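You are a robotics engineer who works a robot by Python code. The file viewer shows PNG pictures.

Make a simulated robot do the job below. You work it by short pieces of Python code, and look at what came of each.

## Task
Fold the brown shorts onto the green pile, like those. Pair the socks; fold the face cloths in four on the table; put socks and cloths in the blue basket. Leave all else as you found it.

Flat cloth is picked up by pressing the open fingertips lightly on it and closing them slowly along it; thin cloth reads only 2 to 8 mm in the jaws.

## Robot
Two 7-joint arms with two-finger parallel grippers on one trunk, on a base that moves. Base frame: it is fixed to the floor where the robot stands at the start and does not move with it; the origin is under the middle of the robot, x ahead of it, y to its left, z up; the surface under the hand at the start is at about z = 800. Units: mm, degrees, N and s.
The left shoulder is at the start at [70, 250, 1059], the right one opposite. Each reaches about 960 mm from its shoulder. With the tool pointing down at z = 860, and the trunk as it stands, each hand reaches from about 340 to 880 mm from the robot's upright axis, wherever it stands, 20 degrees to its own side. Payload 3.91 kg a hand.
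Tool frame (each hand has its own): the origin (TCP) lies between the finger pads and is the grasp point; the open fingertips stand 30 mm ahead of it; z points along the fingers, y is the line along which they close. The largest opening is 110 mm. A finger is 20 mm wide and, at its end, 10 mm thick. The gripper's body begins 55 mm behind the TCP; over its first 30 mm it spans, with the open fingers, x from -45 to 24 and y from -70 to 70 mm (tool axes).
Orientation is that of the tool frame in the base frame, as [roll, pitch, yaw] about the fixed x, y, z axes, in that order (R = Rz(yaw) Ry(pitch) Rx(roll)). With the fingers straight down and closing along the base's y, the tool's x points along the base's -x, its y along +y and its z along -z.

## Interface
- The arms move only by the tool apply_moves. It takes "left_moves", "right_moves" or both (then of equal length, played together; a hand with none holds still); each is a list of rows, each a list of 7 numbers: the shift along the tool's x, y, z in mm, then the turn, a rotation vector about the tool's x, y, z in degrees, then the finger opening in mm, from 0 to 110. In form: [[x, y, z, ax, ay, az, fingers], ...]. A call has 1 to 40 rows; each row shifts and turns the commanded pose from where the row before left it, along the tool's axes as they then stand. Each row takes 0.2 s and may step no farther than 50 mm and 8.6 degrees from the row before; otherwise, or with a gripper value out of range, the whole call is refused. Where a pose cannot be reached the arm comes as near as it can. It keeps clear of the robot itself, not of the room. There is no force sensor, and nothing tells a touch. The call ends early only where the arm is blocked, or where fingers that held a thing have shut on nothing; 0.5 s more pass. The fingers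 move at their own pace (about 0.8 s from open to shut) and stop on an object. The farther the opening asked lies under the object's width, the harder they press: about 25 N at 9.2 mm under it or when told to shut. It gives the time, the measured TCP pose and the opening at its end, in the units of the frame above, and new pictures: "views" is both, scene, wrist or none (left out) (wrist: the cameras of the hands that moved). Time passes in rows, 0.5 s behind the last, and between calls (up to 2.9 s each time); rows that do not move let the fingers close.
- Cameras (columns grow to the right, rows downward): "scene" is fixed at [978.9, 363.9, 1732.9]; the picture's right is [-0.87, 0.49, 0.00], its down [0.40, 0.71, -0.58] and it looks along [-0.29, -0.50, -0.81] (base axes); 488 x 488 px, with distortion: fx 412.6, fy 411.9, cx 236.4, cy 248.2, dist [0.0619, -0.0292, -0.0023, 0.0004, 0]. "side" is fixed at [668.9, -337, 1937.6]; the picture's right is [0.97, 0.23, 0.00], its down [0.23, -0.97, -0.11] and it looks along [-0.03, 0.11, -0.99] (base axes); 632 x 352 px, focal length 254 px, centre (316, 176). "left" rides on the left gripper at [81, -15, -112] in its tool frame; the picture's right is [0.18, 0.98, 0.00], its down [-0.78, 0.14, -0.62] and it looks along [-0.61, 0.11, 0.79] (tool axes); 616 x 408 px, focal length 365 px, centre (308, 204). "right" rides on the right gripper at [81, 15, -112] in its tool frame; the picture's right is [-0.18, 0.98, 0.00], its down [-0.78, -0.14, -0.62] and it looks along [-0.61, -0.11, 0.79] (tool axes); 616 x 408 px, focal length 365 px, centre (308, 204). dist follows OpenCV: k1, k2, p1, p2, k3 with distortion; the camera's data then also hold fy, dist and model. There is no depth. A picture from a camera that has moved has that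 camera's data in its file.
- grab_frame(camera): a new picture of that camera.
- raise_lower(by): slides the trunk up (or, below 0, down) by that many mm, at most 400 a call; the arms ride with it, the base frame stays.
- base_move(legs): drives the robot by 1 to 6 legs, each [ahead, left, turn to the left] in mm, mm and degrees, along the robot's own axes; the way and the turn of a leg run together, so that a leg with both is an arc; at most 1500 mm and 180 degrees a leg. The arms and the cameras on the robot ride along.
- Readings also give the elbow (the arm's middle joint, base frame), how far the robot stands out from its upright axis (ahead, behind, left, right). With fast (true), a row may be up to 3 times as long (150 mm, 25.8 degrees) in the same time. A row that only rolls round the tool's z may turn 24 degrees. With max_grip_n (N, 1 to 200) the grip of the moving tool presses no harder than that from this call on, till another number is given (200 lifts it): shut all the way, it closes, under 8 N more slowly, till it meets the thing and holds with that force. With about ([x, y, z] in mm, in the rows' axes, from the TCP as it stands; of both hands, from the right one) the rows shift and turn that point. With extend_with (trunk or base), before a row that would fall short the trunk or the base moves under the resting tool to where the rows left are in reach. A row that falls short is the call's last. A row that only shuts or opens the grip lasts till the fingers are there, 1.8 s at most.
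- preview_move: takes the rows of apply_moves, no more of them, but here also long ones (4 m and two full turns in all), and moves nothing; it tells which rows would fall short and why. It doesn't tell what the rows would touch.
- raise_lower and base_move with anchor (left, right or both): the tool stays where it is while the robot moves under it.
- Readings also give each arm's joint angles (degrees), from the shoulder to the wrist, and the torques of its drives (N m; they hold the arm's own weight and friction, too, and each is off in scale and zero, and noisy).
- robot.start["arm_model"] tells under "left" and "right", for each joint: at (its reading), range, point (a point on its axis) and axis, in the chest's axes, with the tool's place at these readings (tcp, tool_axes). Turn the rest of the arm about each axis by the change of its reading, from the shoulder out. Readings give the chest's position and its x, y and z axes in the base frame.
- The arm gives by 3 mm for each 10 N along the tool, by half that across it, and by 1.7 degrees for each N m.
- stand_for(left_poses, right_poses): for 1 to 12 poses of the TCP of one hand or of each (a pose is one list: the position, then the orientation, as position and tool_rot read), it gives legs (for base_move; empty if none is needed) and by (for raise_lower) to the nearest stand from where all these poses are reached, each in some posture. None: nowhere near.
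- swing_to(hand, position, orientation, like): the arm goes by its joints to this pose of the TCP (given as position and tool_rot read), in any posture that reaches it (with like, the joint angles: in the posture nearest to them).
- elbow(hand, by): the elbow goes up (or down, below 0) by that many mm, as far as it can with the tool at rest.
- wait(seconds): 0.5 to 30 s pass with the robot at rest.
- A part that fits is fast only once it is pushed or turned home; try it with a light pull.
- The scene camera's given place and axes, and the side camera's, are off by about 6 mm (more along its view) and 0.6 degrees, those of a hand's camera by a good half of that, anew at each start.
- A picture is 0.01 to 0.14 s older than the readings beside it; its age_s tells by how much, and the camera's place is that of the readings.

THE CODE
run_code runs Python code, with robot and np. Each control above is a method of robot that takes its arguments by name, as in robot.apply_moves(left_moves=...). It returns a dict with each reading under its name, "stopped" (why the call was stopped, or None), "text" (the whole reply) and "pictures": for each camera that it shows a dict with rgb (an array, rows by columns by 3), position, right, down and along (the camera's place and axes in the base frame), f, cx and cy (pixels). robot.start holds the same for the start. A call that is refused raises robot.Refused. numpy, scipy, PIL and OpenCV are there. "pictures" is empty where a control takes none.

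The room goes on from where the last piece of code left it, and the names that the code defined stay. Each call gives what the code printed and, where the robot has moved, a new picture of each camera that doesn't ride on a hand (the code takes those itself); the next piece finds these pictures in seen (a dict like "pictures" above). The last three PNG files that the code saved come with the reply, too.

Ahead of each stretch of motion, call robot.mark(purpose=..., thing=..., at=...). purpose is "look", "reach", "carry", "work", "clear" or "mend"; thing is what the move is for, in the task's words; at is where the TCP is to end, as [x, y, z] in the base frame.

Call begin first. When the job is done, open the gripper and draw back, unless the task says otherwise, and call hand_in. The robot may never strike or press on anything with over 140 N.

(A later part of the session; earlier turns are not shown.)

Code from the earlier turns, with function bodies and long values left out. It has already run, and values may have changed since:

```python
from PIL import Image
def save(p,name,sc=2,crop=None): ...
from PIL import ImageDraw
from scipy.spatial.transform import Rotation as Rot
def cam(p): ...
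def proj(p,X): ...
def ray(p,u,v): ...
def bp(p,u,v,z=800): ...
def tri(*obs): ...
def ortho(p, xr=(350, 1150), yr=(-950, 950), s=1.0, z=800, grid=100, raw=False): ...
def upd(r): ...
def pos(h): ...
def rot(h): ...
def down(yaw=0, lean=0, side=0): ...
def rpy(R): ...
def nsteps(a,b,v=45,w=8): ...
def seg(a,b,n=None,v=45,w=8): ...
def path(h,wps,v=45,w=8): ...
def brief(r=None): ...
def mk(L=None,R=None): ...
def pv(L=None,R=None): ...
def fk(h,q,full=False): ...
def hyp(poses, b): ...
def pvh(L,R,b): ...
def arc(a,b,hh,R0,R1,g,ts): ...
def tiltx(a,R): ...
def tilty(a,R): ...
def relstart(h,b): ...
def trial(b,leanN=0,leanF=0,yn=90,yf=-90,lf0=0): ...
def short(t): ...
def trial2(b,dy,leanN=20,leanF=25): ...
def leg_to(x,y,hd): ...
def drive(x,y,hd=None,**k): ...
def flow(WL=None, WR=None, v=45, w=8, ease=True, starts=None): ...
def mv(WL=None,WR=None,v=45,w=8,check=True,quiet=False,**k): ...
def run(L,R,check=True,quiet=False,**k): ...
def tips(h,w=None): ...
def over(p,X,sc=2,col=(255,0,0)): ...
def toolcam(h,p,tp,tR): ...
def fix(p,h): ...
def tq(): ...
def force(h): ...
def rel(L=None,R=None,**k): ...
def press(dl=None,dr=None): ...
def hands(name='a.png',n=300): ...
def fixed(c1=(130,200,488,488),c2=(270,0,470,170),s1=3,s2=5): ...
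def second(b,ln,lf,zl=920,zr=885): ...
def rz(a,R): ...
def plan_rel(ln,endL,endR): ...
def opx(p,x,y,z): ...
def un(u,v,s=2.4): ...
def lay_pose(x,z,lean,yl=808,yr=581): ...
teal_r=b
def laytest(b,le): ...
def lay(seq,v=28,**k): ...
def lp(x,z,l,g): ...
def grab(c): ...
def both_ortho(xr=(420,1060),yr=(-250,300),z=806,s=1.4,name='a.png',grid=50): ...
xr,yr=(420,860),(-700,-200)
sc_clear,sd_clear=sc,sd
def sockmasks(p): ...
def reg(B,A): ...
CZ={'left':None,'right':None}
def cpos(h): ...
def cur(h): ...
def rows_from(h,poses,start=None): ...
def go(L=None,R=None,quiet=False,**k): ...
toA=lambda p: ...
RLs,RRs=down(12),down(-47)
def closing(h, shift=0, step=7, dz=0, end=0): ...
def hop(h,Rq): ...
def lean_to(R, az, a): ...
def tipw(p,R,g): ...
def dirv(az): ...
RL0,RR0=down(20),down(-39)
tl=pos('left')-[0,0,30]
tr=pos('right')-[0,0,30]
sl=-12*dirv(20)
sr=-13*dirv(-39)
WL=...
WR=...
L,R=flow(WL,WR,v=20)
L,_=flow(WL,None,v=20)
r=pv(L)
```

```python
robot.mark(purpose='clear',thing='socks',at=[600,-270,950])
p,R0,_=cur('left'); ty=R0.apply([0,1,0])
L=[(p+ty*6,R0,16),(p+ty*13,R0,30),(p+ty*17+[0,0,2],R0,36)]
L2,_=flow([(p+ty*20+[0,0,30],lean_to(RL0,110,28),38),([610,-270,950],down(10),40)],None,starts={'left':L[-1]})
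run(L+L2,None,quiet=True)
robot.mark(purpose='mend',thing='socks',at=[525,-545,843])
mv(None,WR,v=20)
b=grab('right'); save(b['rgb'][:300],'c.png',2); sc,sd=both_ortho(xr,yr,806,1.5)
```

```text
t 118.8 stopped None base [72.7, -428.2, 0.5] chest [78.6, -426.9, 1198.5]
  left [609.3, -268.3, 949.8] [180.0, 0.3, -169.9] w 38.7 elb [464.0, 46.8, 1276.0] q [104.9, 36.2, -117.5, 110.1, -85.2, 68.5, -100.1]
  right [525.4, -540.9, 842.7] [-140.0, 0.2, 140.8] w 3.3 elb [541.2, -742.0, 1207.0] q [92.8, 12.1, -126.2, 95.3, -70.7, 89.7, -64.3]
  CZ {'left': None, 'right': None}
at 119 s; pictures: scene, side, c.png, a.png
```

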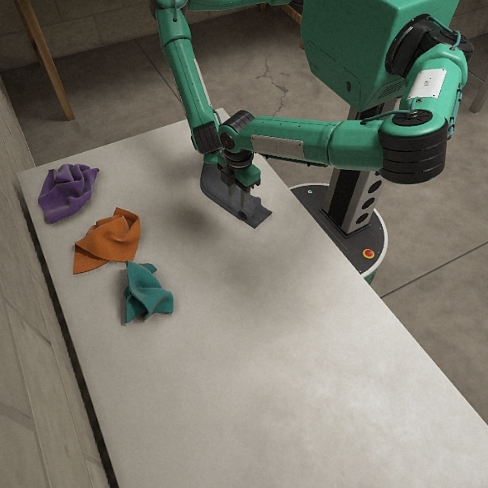

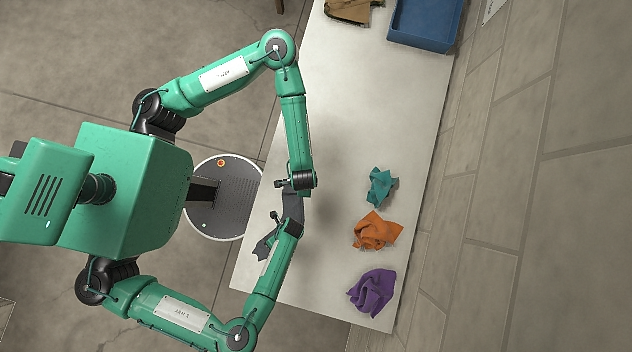

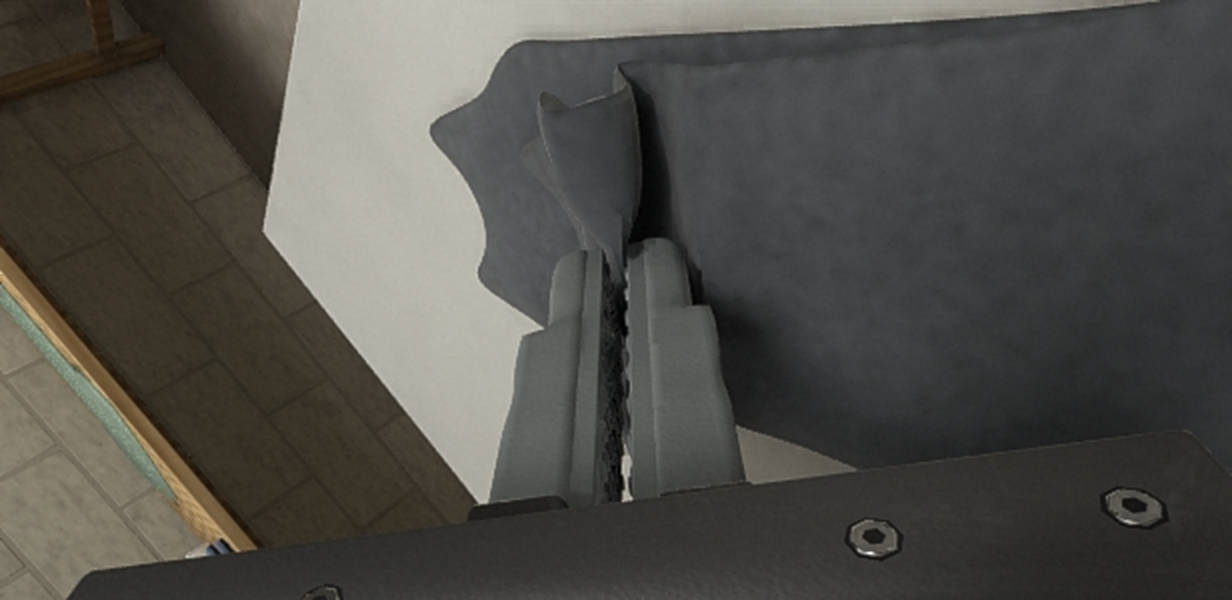

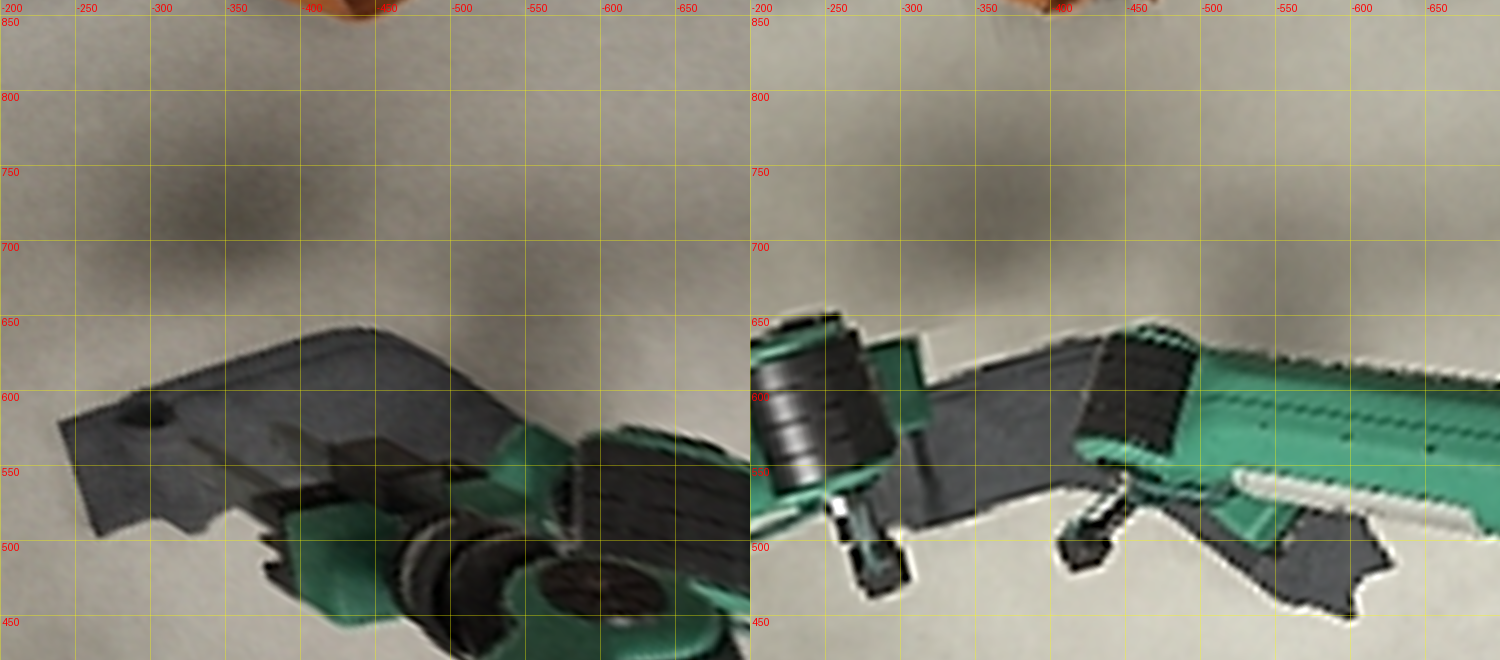

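```python
robot.mark(purpose='clear',thing='socks',at=[600,-600,960])
p,R0,_=cur('right'); ty=-R0.apply([0,1,0])
R=[(p+ty*6,R0,16),(p+ty*13,R0,30),(p+ty*17+[0,0,2],R0,36)]
_,R2_=flow(None,[(p+ty*20+[0,0,30],lean_to(RR0,231,28),38),([590,-590,960],down(-20),40)],starts={'right':R[-1]})
run(None,R+R2_)
sc,sd=both_ortho((400,760),(-700,-200),806,1.5)
a,b=hands('c.png')
```

```text
t 122.0 stopped None base [72.7, -428.2, 0.5] chest [78.3, -427.8, 1198.9]
  left [609.4, -269.0, 949.9] [180.0, 0.3, -169.9] w 38.7 elb [464.0, 46.8, 1276.0] q [104.8, 36.2, -117.6, 110.1, -85.2, 68.4, -100.1]
  right [589.9, -589.3, 958.7] [180.0, -0.2, 160.0] w 39.3 elb [459.0, -912.8, 1280.0] q [106.2, 39.1, -117.6, 114.4, -85.3, 69.3, -88.1]
  CZ {'left': None, 'right': None}
at 122 s; pictures: scene, side, a.png, c.png
```

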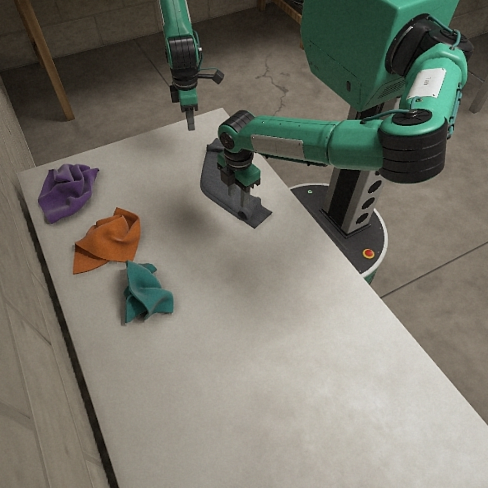

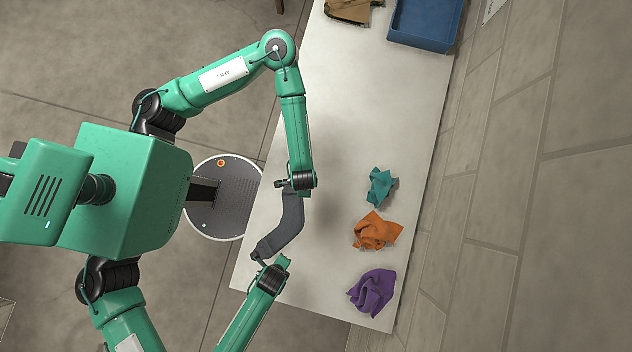

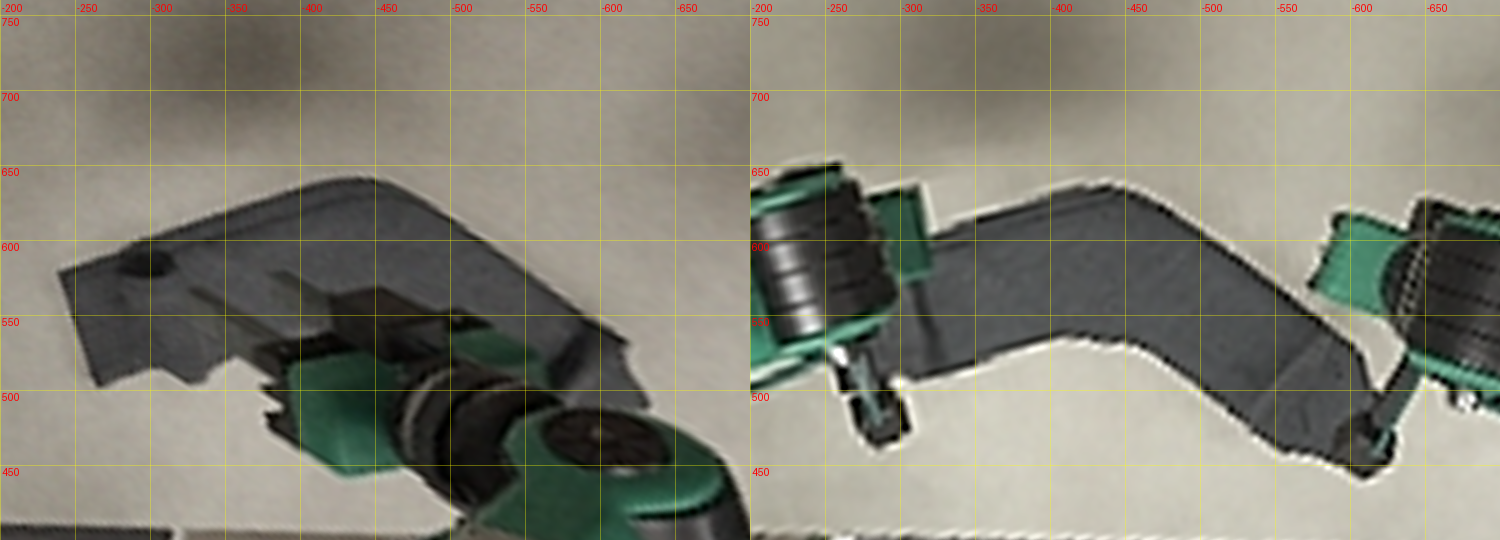

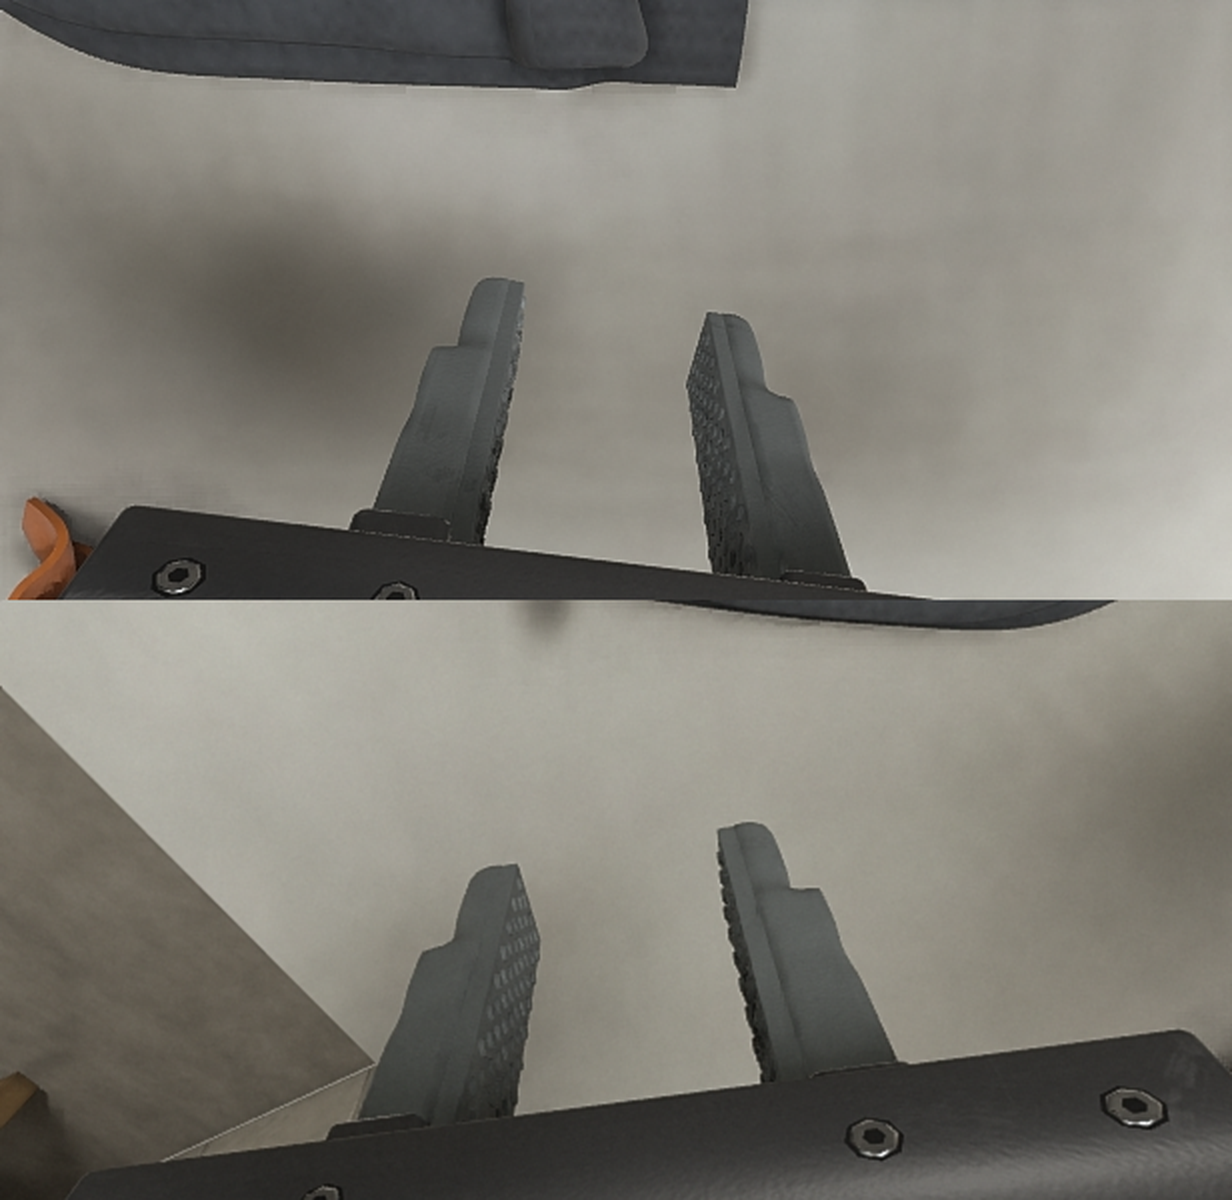

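```python
robot.mark(purpose='reach',thing='face cloths',at=[860,-290,1000])
drive(235,-400,0)
mv([([860,-290,1000],down(10),40)],[([860,-560,1000],down(-10),40)])
cl1,cr1=hands('c.png')
Image.fromarray(np.hstack([ortho(cl1,(820,1130),(-520,-90),2,825,50),ortho(cr1,(820,1130),(-770,-340),2,825,50)])).save('a.png')
```

```text
t 124.0 stopped None base [233.6, -398.8, 0.2] chest [240.9, -399.4, 1198.8]
  left [772.9, -243.8, 949.3] [180.0, 0.1, -170.2] w 38.7 elb [629.0, 72.9, 1274.9] q [104.8, 36.1, -117.5, 109.8, -85.0, 68.6, -100.4]
  right [751.3, -564.4, 957.7] [-179.9, -0.3, 159.7] w 39.3 elb [618.1, -886.9, 1279.9] q [106.1, 39.1, -117.6, 114.4, -85.3, 69.3, -88.2]
t 125.4 stopped None base [233.6, -398.8, 0.2] chest [240.2, -399.7, 1197.8]
  left [858.9, -290.3, 1001.3] [-180.0, 0.2, -170.3] w 38.7 elb [660.0, 13.2, 1285.1] q [104.9, 26.3, -111.8, 91.4, -77.0, 74.9, -109.6]
  right [858.5, -559.8, 1001.0] [-179.8, 0.2, 170.0] w 39.3 elb [641.8, -849.1, 1286.0] q [105.9, 32.7, -113.2, 94.0, -77.8, 75.0, -112.8]
  CZ {'left': None, 'right': None}
at 125 s; pictures: scene, side, c.png, a.png
```

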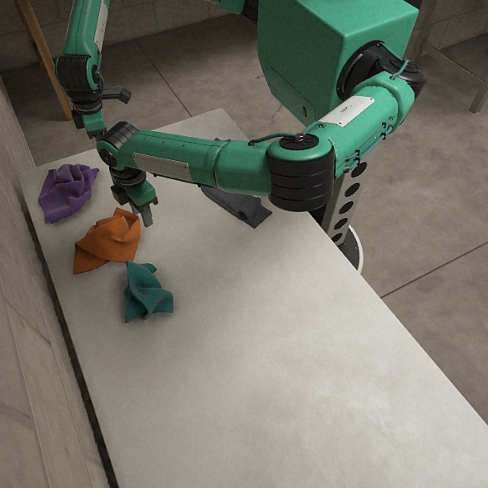

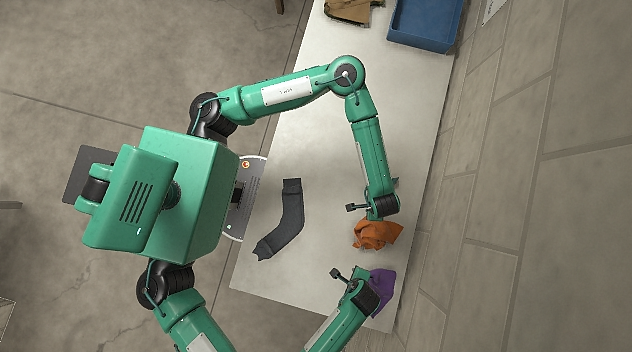

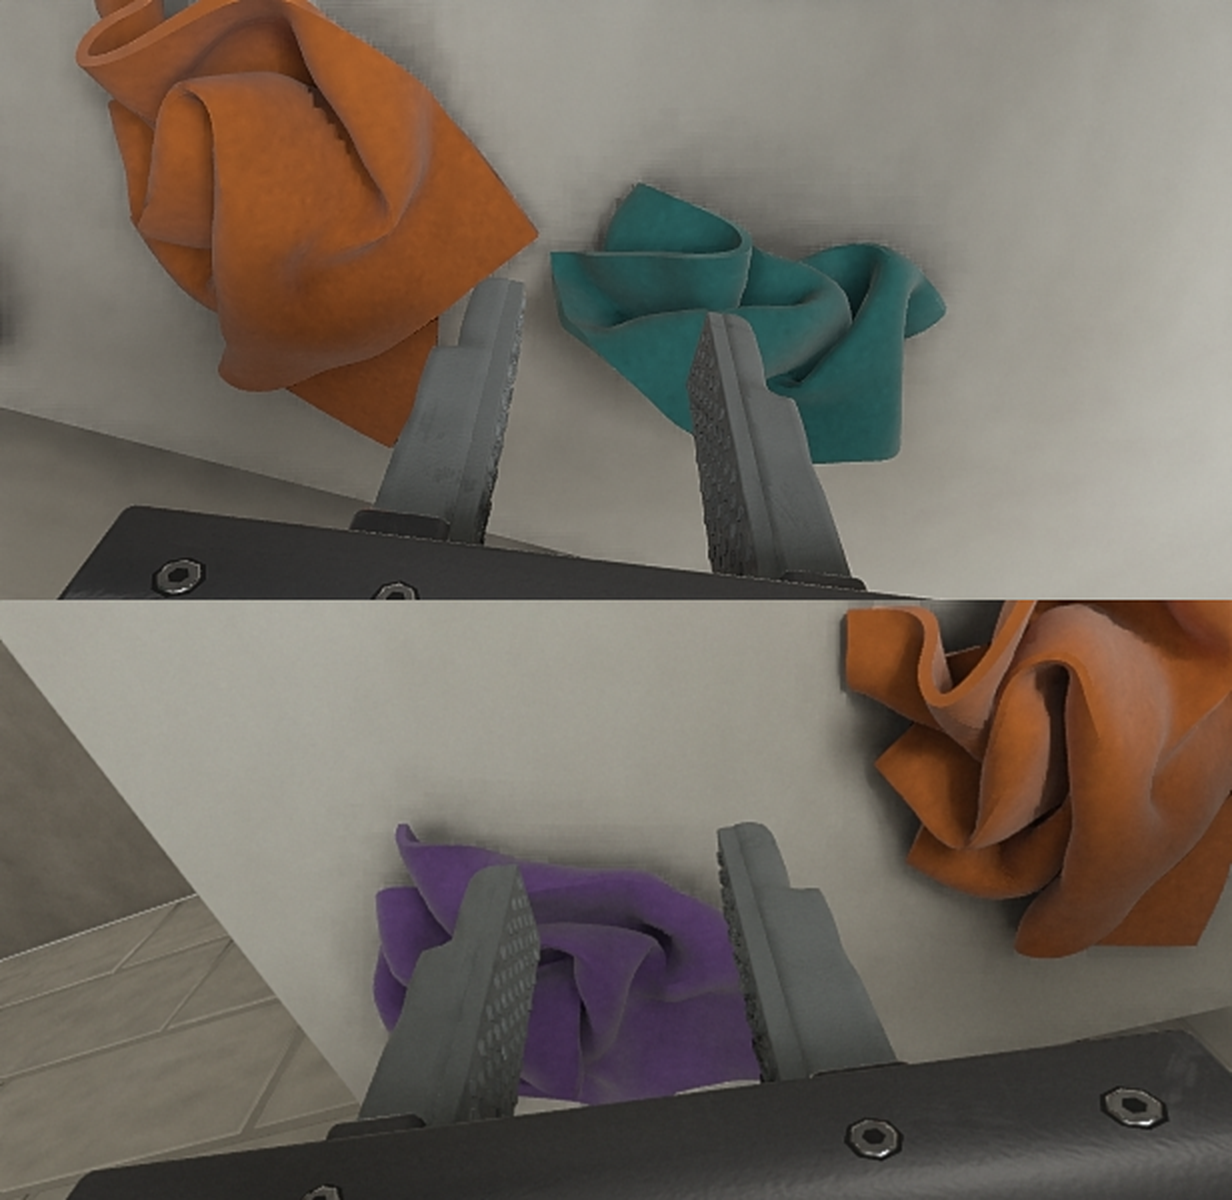

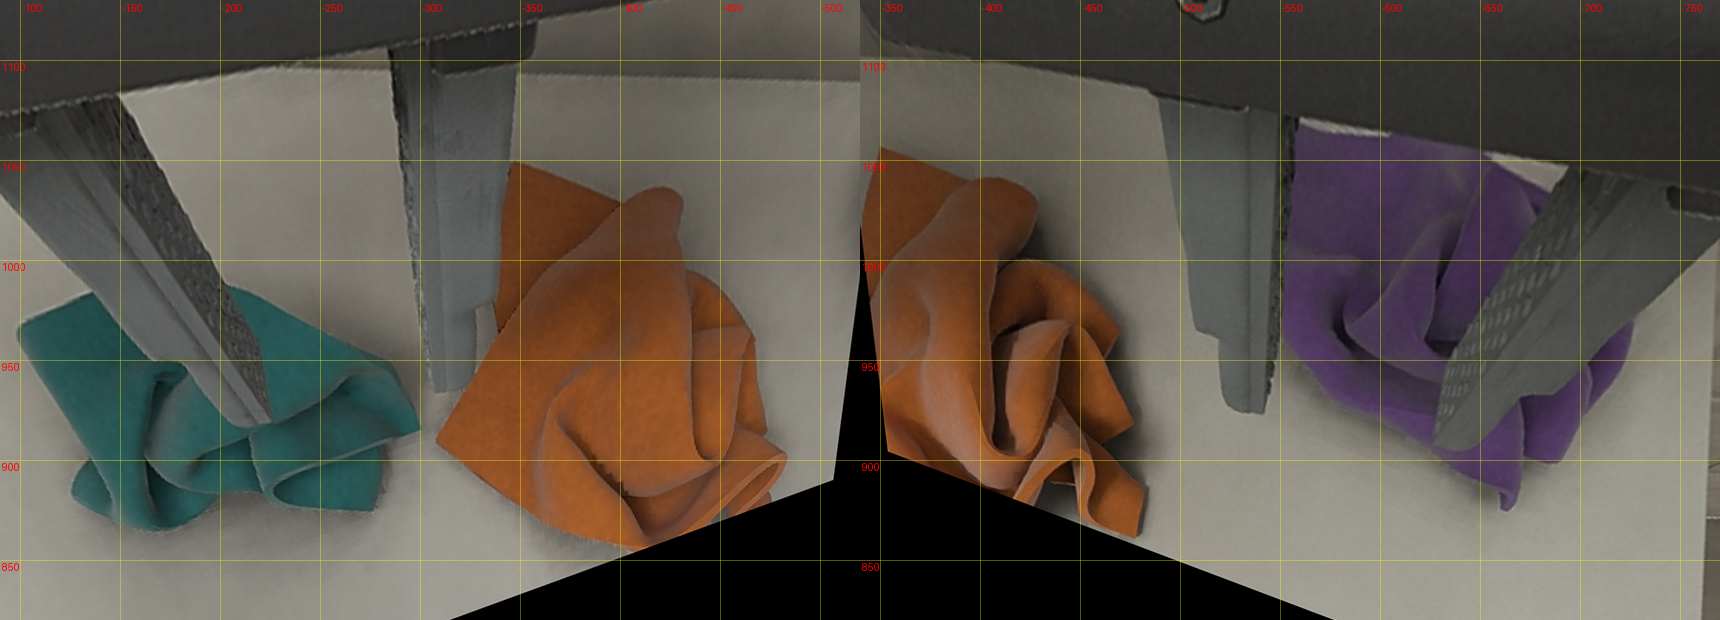

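```python
def zoom(p,box,s,gamma=0.75,step=20):
    im=Image.fromarray((255*(p['rgb']/255.)**gamma).astype(np.uint8)).crop(box); im=im.resize((int(im.width*s),int(im.height*s)),Image.BICUBIC)
    d=ImageDraw.Draw(im,'RGBA')
    for u in range(int(np.ceil(box[0]/step)*step),box[2],step):
        d.line([((u-box[0])*s,0),((u-box[0])*s,8)],fill=(255,0,0,255)); d.text(((u-box[0])*s+2,8),str(u),fill=(255,0,0,255))
    for v in range(int(np.ceil(box[1]/step)*step),box[3],step):
        d.line([(0,(v-box[1])*s),(8,(v-box[1])*s)],fill=(255,0,0,255)); d.text((10,(v-box[1])*s-5),str(v),fill=(255,0,0,255))
    return im
def tile(ims,name):
    W=sum(i.width for i in ims);H=max(i.height for i in ims); o=Image.new('RGB',(W,H));x=0
    for i in ims: o.paste(i,(x,0)); x+=i.width
    o.save(name)
zoom(cl1,(260,80,490,245),6).save('a.png')
zoom(teal_r,(435,20,590,190),6).save('b.png')
tile([zoom(sc_clear,(112,252,184,334),10,step=10),zoom(sd_clear,(358,160,406,214),15,step=10)],'c.png')
```

```text
at 125 s; pictures: a.png, b.png, c.png
```

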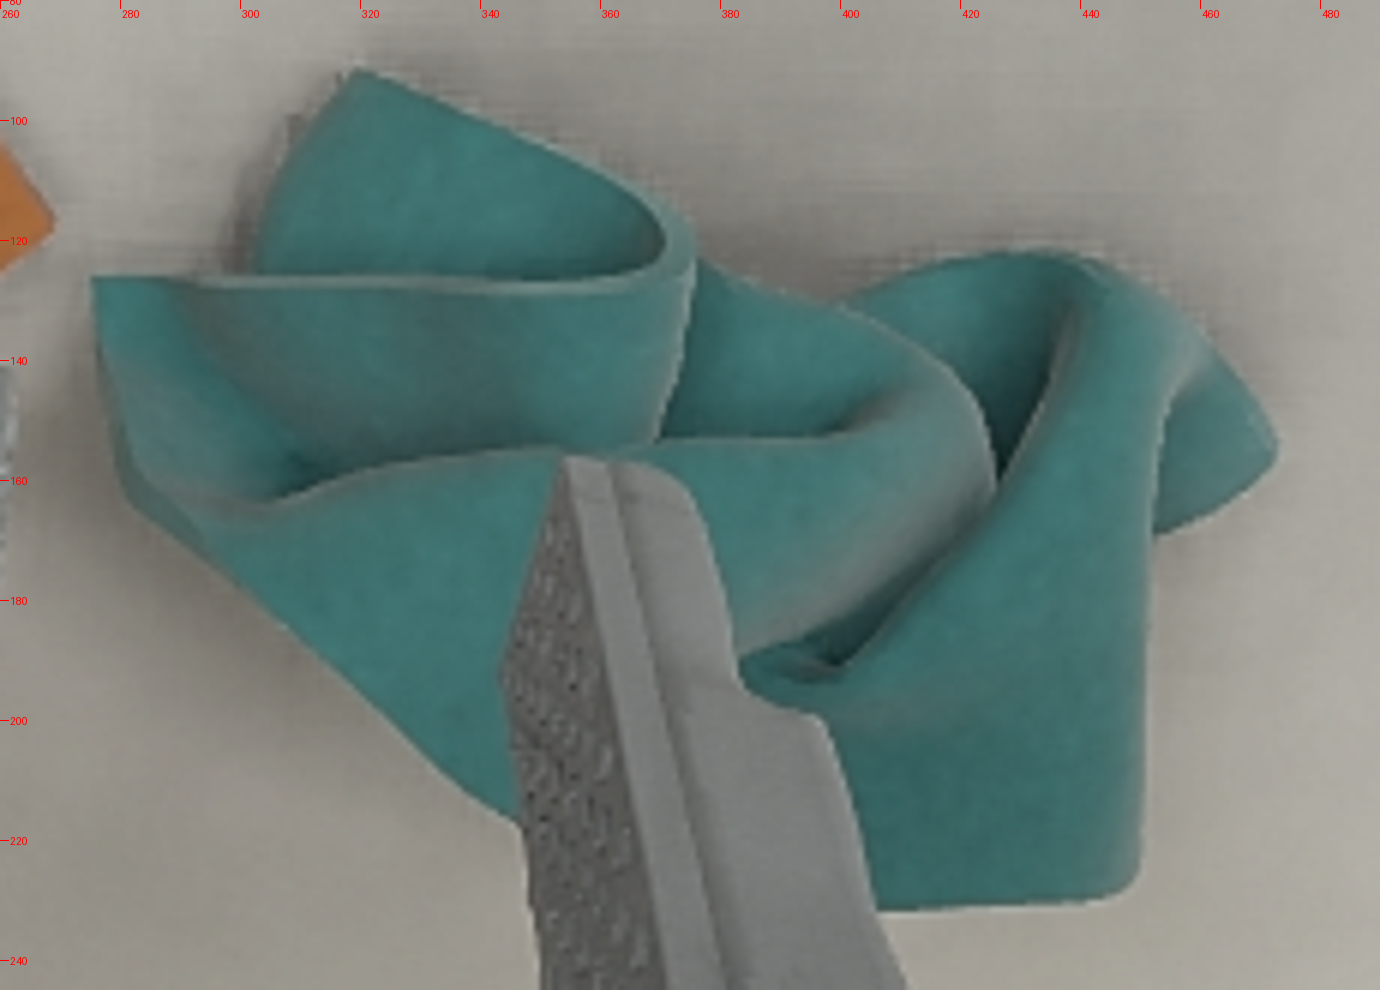

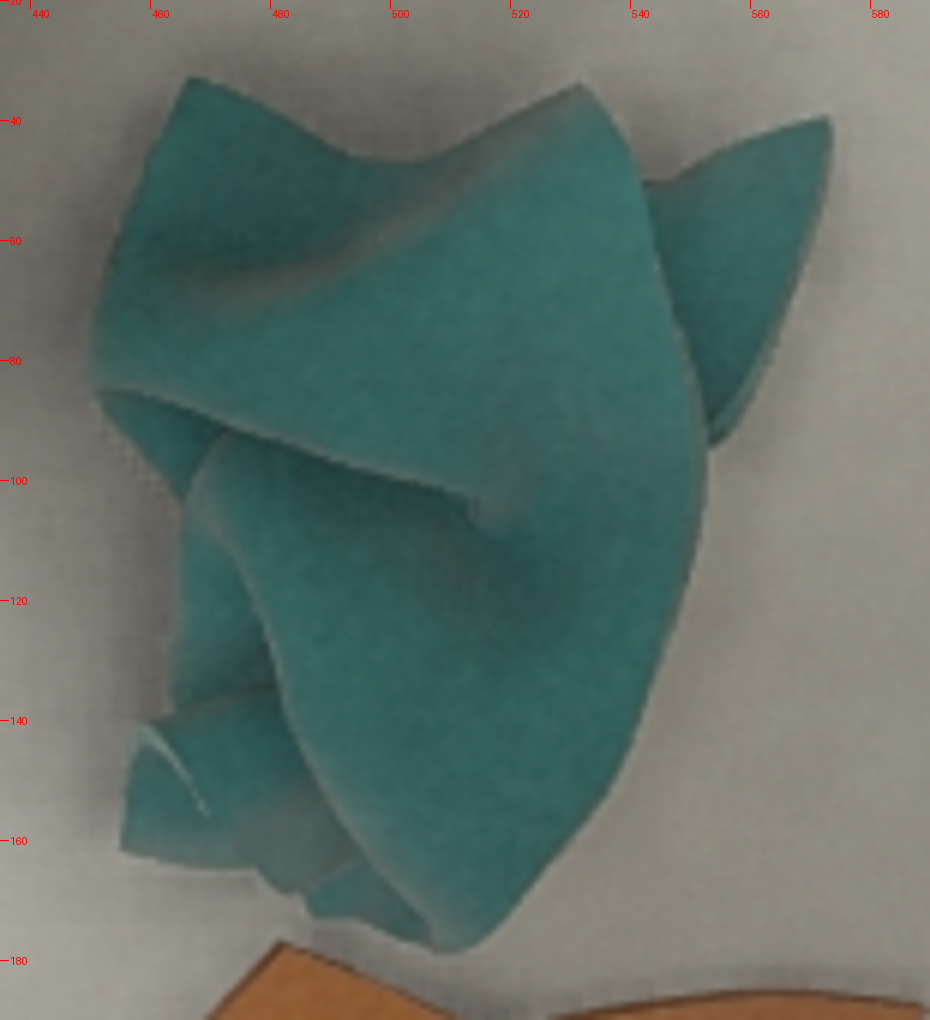

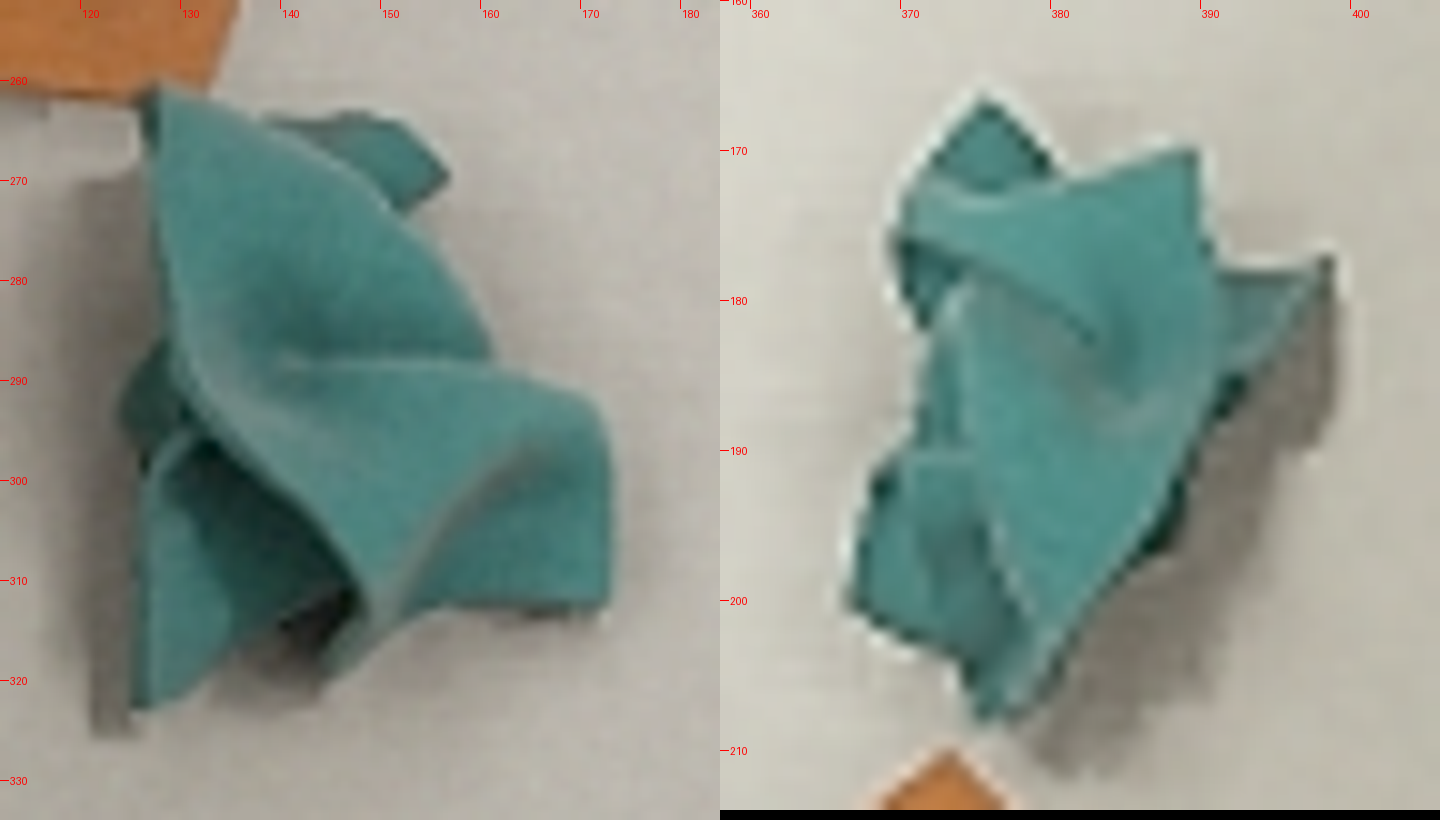

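```python
print('Ta',tri((cl1,320,92),(teal_r,455,161)),tri((cl1,320,92),(teal_r,455,161),(sc_clear,156.5,269.5),(sd_clear,366.3,200.3)))
print('loop',tri((cl1,373,118),(teal_r,459,141)))
print('Tb',tri((cl1,275.5,127),(teal_r,487,172)),tri((cl1,275.5,127),(sd_clear,375.5,208)))
print('top tip',tri((cl1,283,165),(teal_r,510,178)),tri((cl1,283,165),(teal_r,510,178),(sc_clear,128,261)))
print('Tc',tri((cl1,447,227),(teal_r,532,34)))
print('Te',tri((cl1,473,155),(teal_r,467,33)),tri((teal_r,467,33),(sc_clear,173,312),(sd_clear,376,166)))
print('Td',tri((teal_r,573,40),(sc_clear,125.5,323),(sd_clear,398.7,177)))
print('C1',tri((cl1,269,117),(teal_r,482,177)))
print('C2',tri((cl1,196,222),(teal_r,589,187)),tri((cl1,196,222),(cr1,598,172)))
print('C3',tri((cr1,424,5),(cl1,48,-2)))
for z in (808,815,825): print(z,bp(cl1,302,125,z).round(),bp(cl1,345,102,z).round(),bp(teal_r,478,165,z).round())
```

```text
Ta (array([ 885.9620385 , -271.58750111,  803.8410362 ]), [3.1, 3.1]) (array([ 881.18196765, -266.22002433,  799.16628744]), [5.6, 11.0, 15.9, 0.5])
loop (array([ 880.57282776, -227.98954683,  833.36394679]), [2.7, 2.7])
Tb (array([ 931.3616165 , -298.00048569,  801.46736795]), [2.8, 2.8]) (array([ 926.98146226, -294.13257016,  803.17327533]), [3.9, 3.9])
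top tip (array([ 941.79292424, -285.01049883,  844.79682163]), [2.8, 2.8]) (array([ 935.335454  , -281.72324366,  850.11402272]), [3.8, 6.2, 7.0])
Tc (array([ 948.79334352, -115.76095826,  846.38914044]), [0.9, 0.9])
Te (array([ 893.54597243, -110.72481919,  804.71927889]), [3.7, 3.7]) (array([ 888.96873971, -108.50444029,  817.37084756]), [3.8, 2.1, 2.6])
Td (array([ 996.56650424, -134.07302709,  825.88292976]), [5.0, 2.0, 5.1])
C1 (array([ 925.55496061, -306.30465063,  799.1076653 ]), [3.2, 3.2])
C2 (array([1075.82056089, -348.69273263,  799.71350593]), [3.5, 3.5]) (array([1058.81038832, -346.39118098,  817.65091571]), [3.4, 3.4])
C3 (array([ 869.92632361, -475.44138202,  823.66960678]), [8.0, 8.0])
808 [ 915. -277.  808.] [ 882. -249.  808.] [ 919. -282.  808.]
815 [ 912. -278.  815.] [ 880. -251.  815.] [ 916. -278.  815.]
825 [ 907. -279.  825.] [ 876. -253.  825.] [ 912. -272.  825.]
at 125 s; pictures: none, as the robot has not moved
```

```python
robot.mark(purpose='reach',thing='teal face cloth',at=[896,-122,833])
RT=down(25)
mv([([880,-150,950],down(20),44),([890,-120,895],RT,44)])
a=grab('left'); zoom(a,(60,0,560,260),2.8).save('c.png')
Image.fromarray(ortho(a,(840,1020),(-260,-40),5,808,20)).save('a.png')
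```

```text
t 127.5 stopped None base [233.6, -398.8, 0.2] chest [240.2, -399.0, 1198.9]
  left [889.3, -119.3, 894.8] [180.0, -0.3, -154.7] w 44.7 elb [619.1, 96.2, 1229.2] q [97.1, 40.2, -118.1, 85.6, -82.1, 67.1, -112.4]
  right [859.0, -559.4, 1001.2] [-179.8, 0.2, 170.0] w 39.3 elb [641.8, -849.1, 1286.0] q [105.8, 32.7, -113.2, 94.0, -77.9, 74.9, -112.8]
  CZ {'left': None, 'right': None}
at 128 s; pictures: scene, side, c.png, a.png
```

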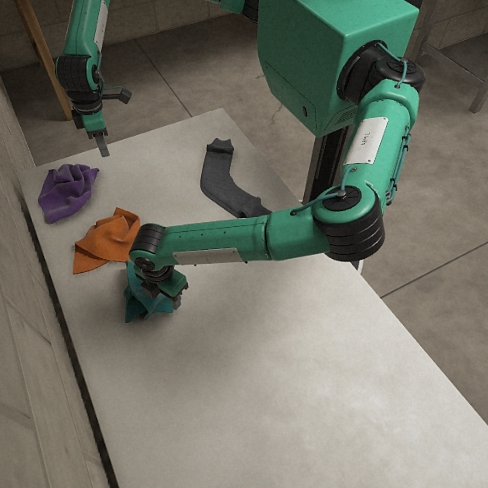

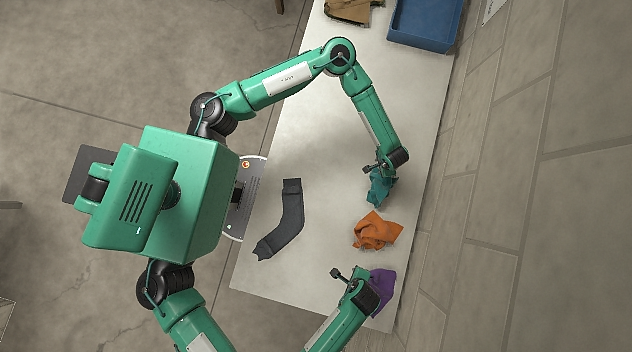

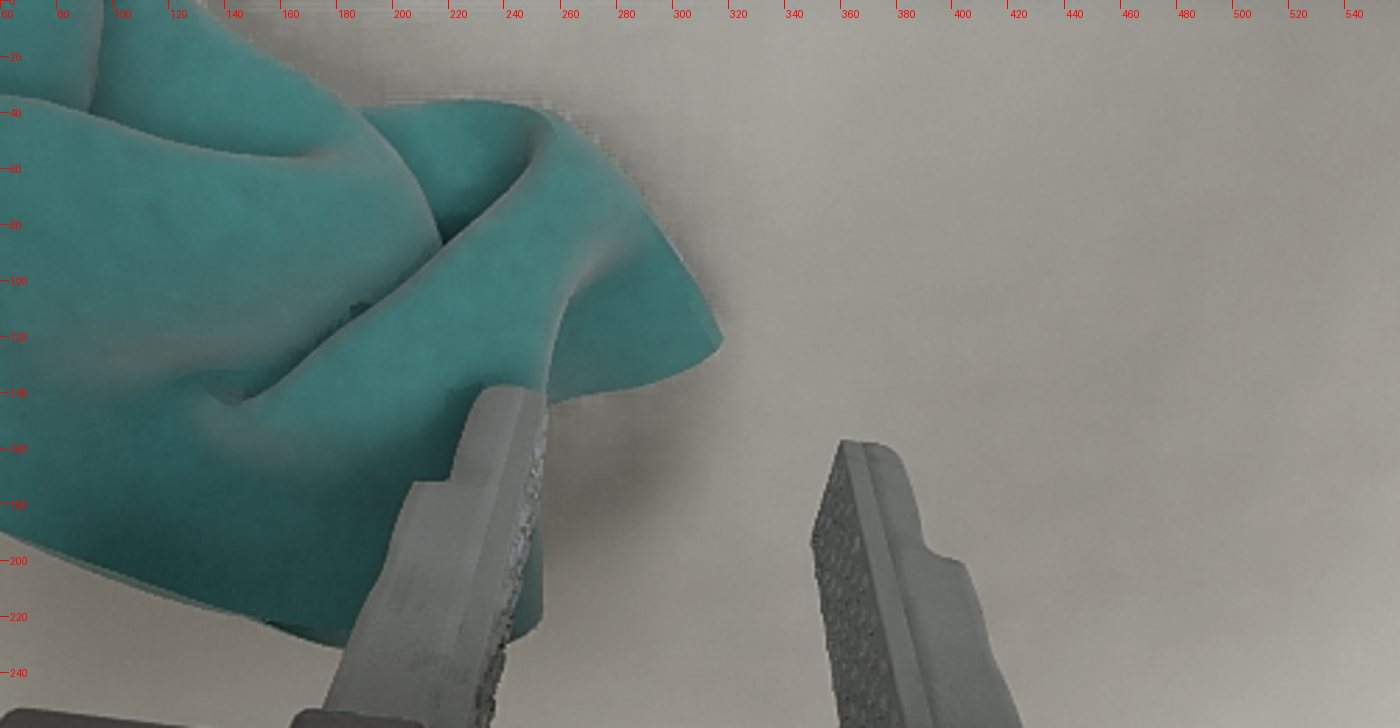

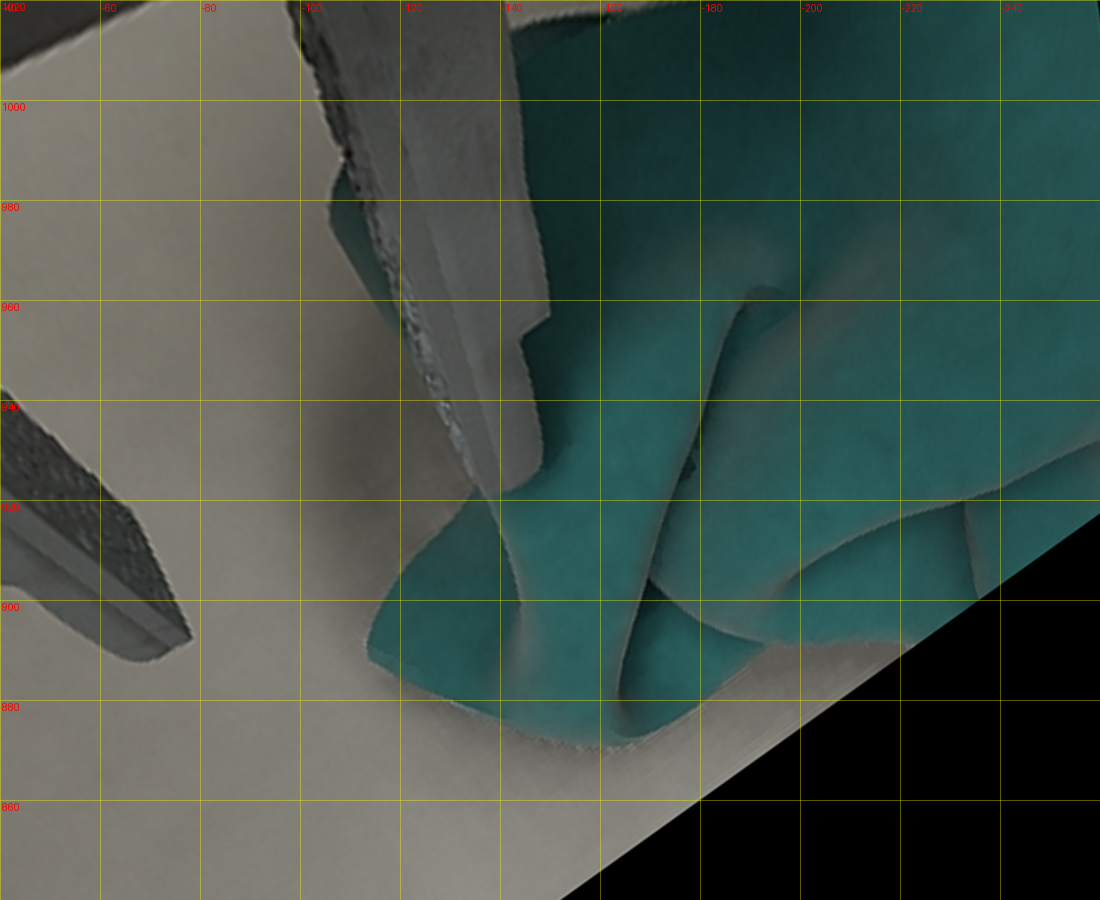

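```python
tl1=a
robot.mark(purpose='reach',thing='teal face cloth',at=[995,-147,836])
mv([([995,-140,905],down(85),44)])
tl2=grab('left'); zoom(tl2,(60,0,560,260),2.8).save('c.png')
Image.fromarray(ortho(tl2,(880,1060),(-260,-40),5,822,20)).save('a.png')
```

```text
t 129.8 stopped None base [233.6, -398.8, 0.2] chest [240.6, -399.2, 1199.0]
  left [995.2, -140.6, 905.7] [179.8, 0.1, -95.1] w 44.7 elb [671.9, 9.1, 1214.9] q [93.7, 25.7, -116.6, 57.8, -73.3, 71.0, -66.7]
  right [858.8, -559.6, 1001.2] [-179.8, 0.2, 170.0] w 39.3 elb [641.8, -849.1, 1286.0] q [105.8, 32.8, -113.2, 94.1, -77.9, 74.9, -112.7]
  CZ {'left': None, 'right': None}
at 130 s; pictures: scene, side, c.png, a.png
```

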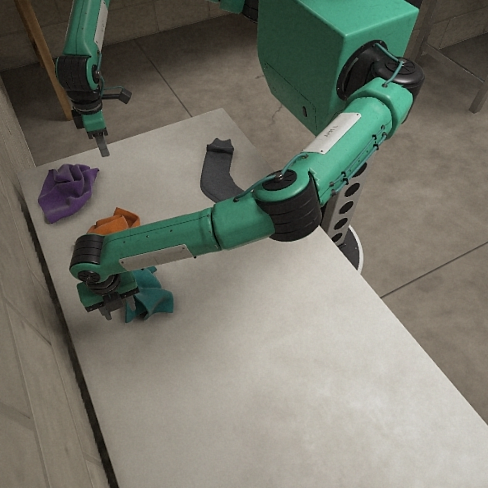

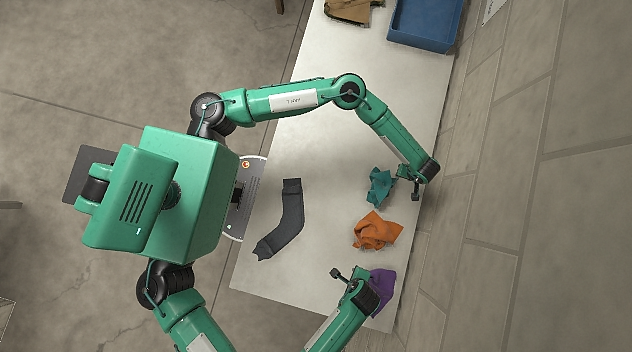

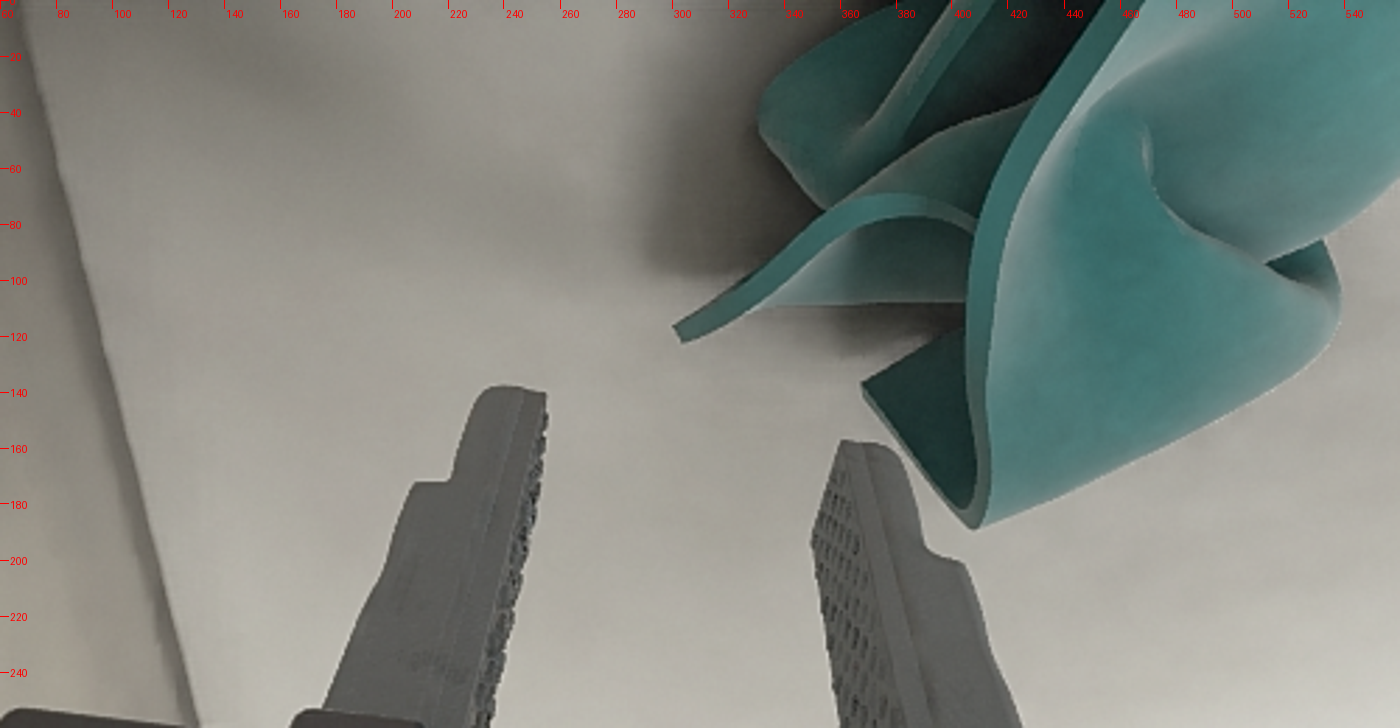

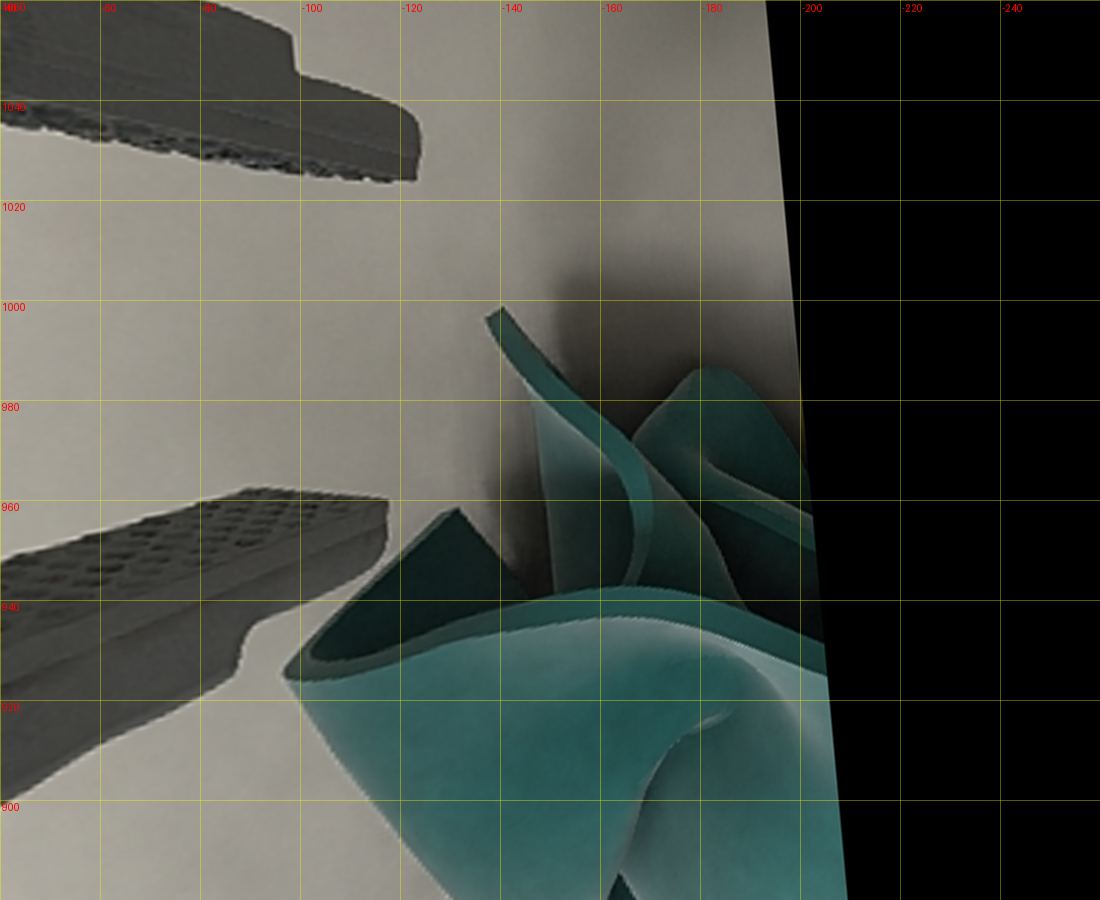

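```python
print('Td',tri((tl2,302,119),(sd_clear,398.7,177)),tri((tl2,302,119),(sc_clear,125.5,323)),tri((tl2,302,119),(teal_r,573,40)))
RT=down(25)
mv([([982,-148,880],RT,32),([981,-148,839],RT,32)],v=25,w=8.5)
a=grab('left'); zoom(a,(160,40,460,260),4).save('c.png')
```

```text
Td (array([ 996.75296537, -132.88538065,  808.79256408]), [0.2, 0.2]) (array([ 997.04174962, -136.60412448,  817.21835464]), [0.1, 0.1]) (array([ 999.9529204 , -137.15768859,  824.49447887]), [3.7, 3.7])
t 133.0 stopped None base [233.6, -398.8, 0.2] chest [240.6, -399.5, 1198.2]
  left [980.8, -147.3, 838.1] [-180.0, 0.2, -155.0] w 31.6 elb [671.0, 9.9, 1172.9] q [87.2, 25.9, -114.3, 58.5, -78.6, 66.7, -124.2]
  right [859.0, -559.7, 1001.1] [-179.8, 0.2, 170.0] w 39.3 elb [641.0, -849.1, 1286.0] q [105.9, 32.8, -113.2, 94.1, -77.8, 74.9, -112.7]
  CZ {'left': None, 'right': None}
at 133 s; pictures: scene, side, c.png
```

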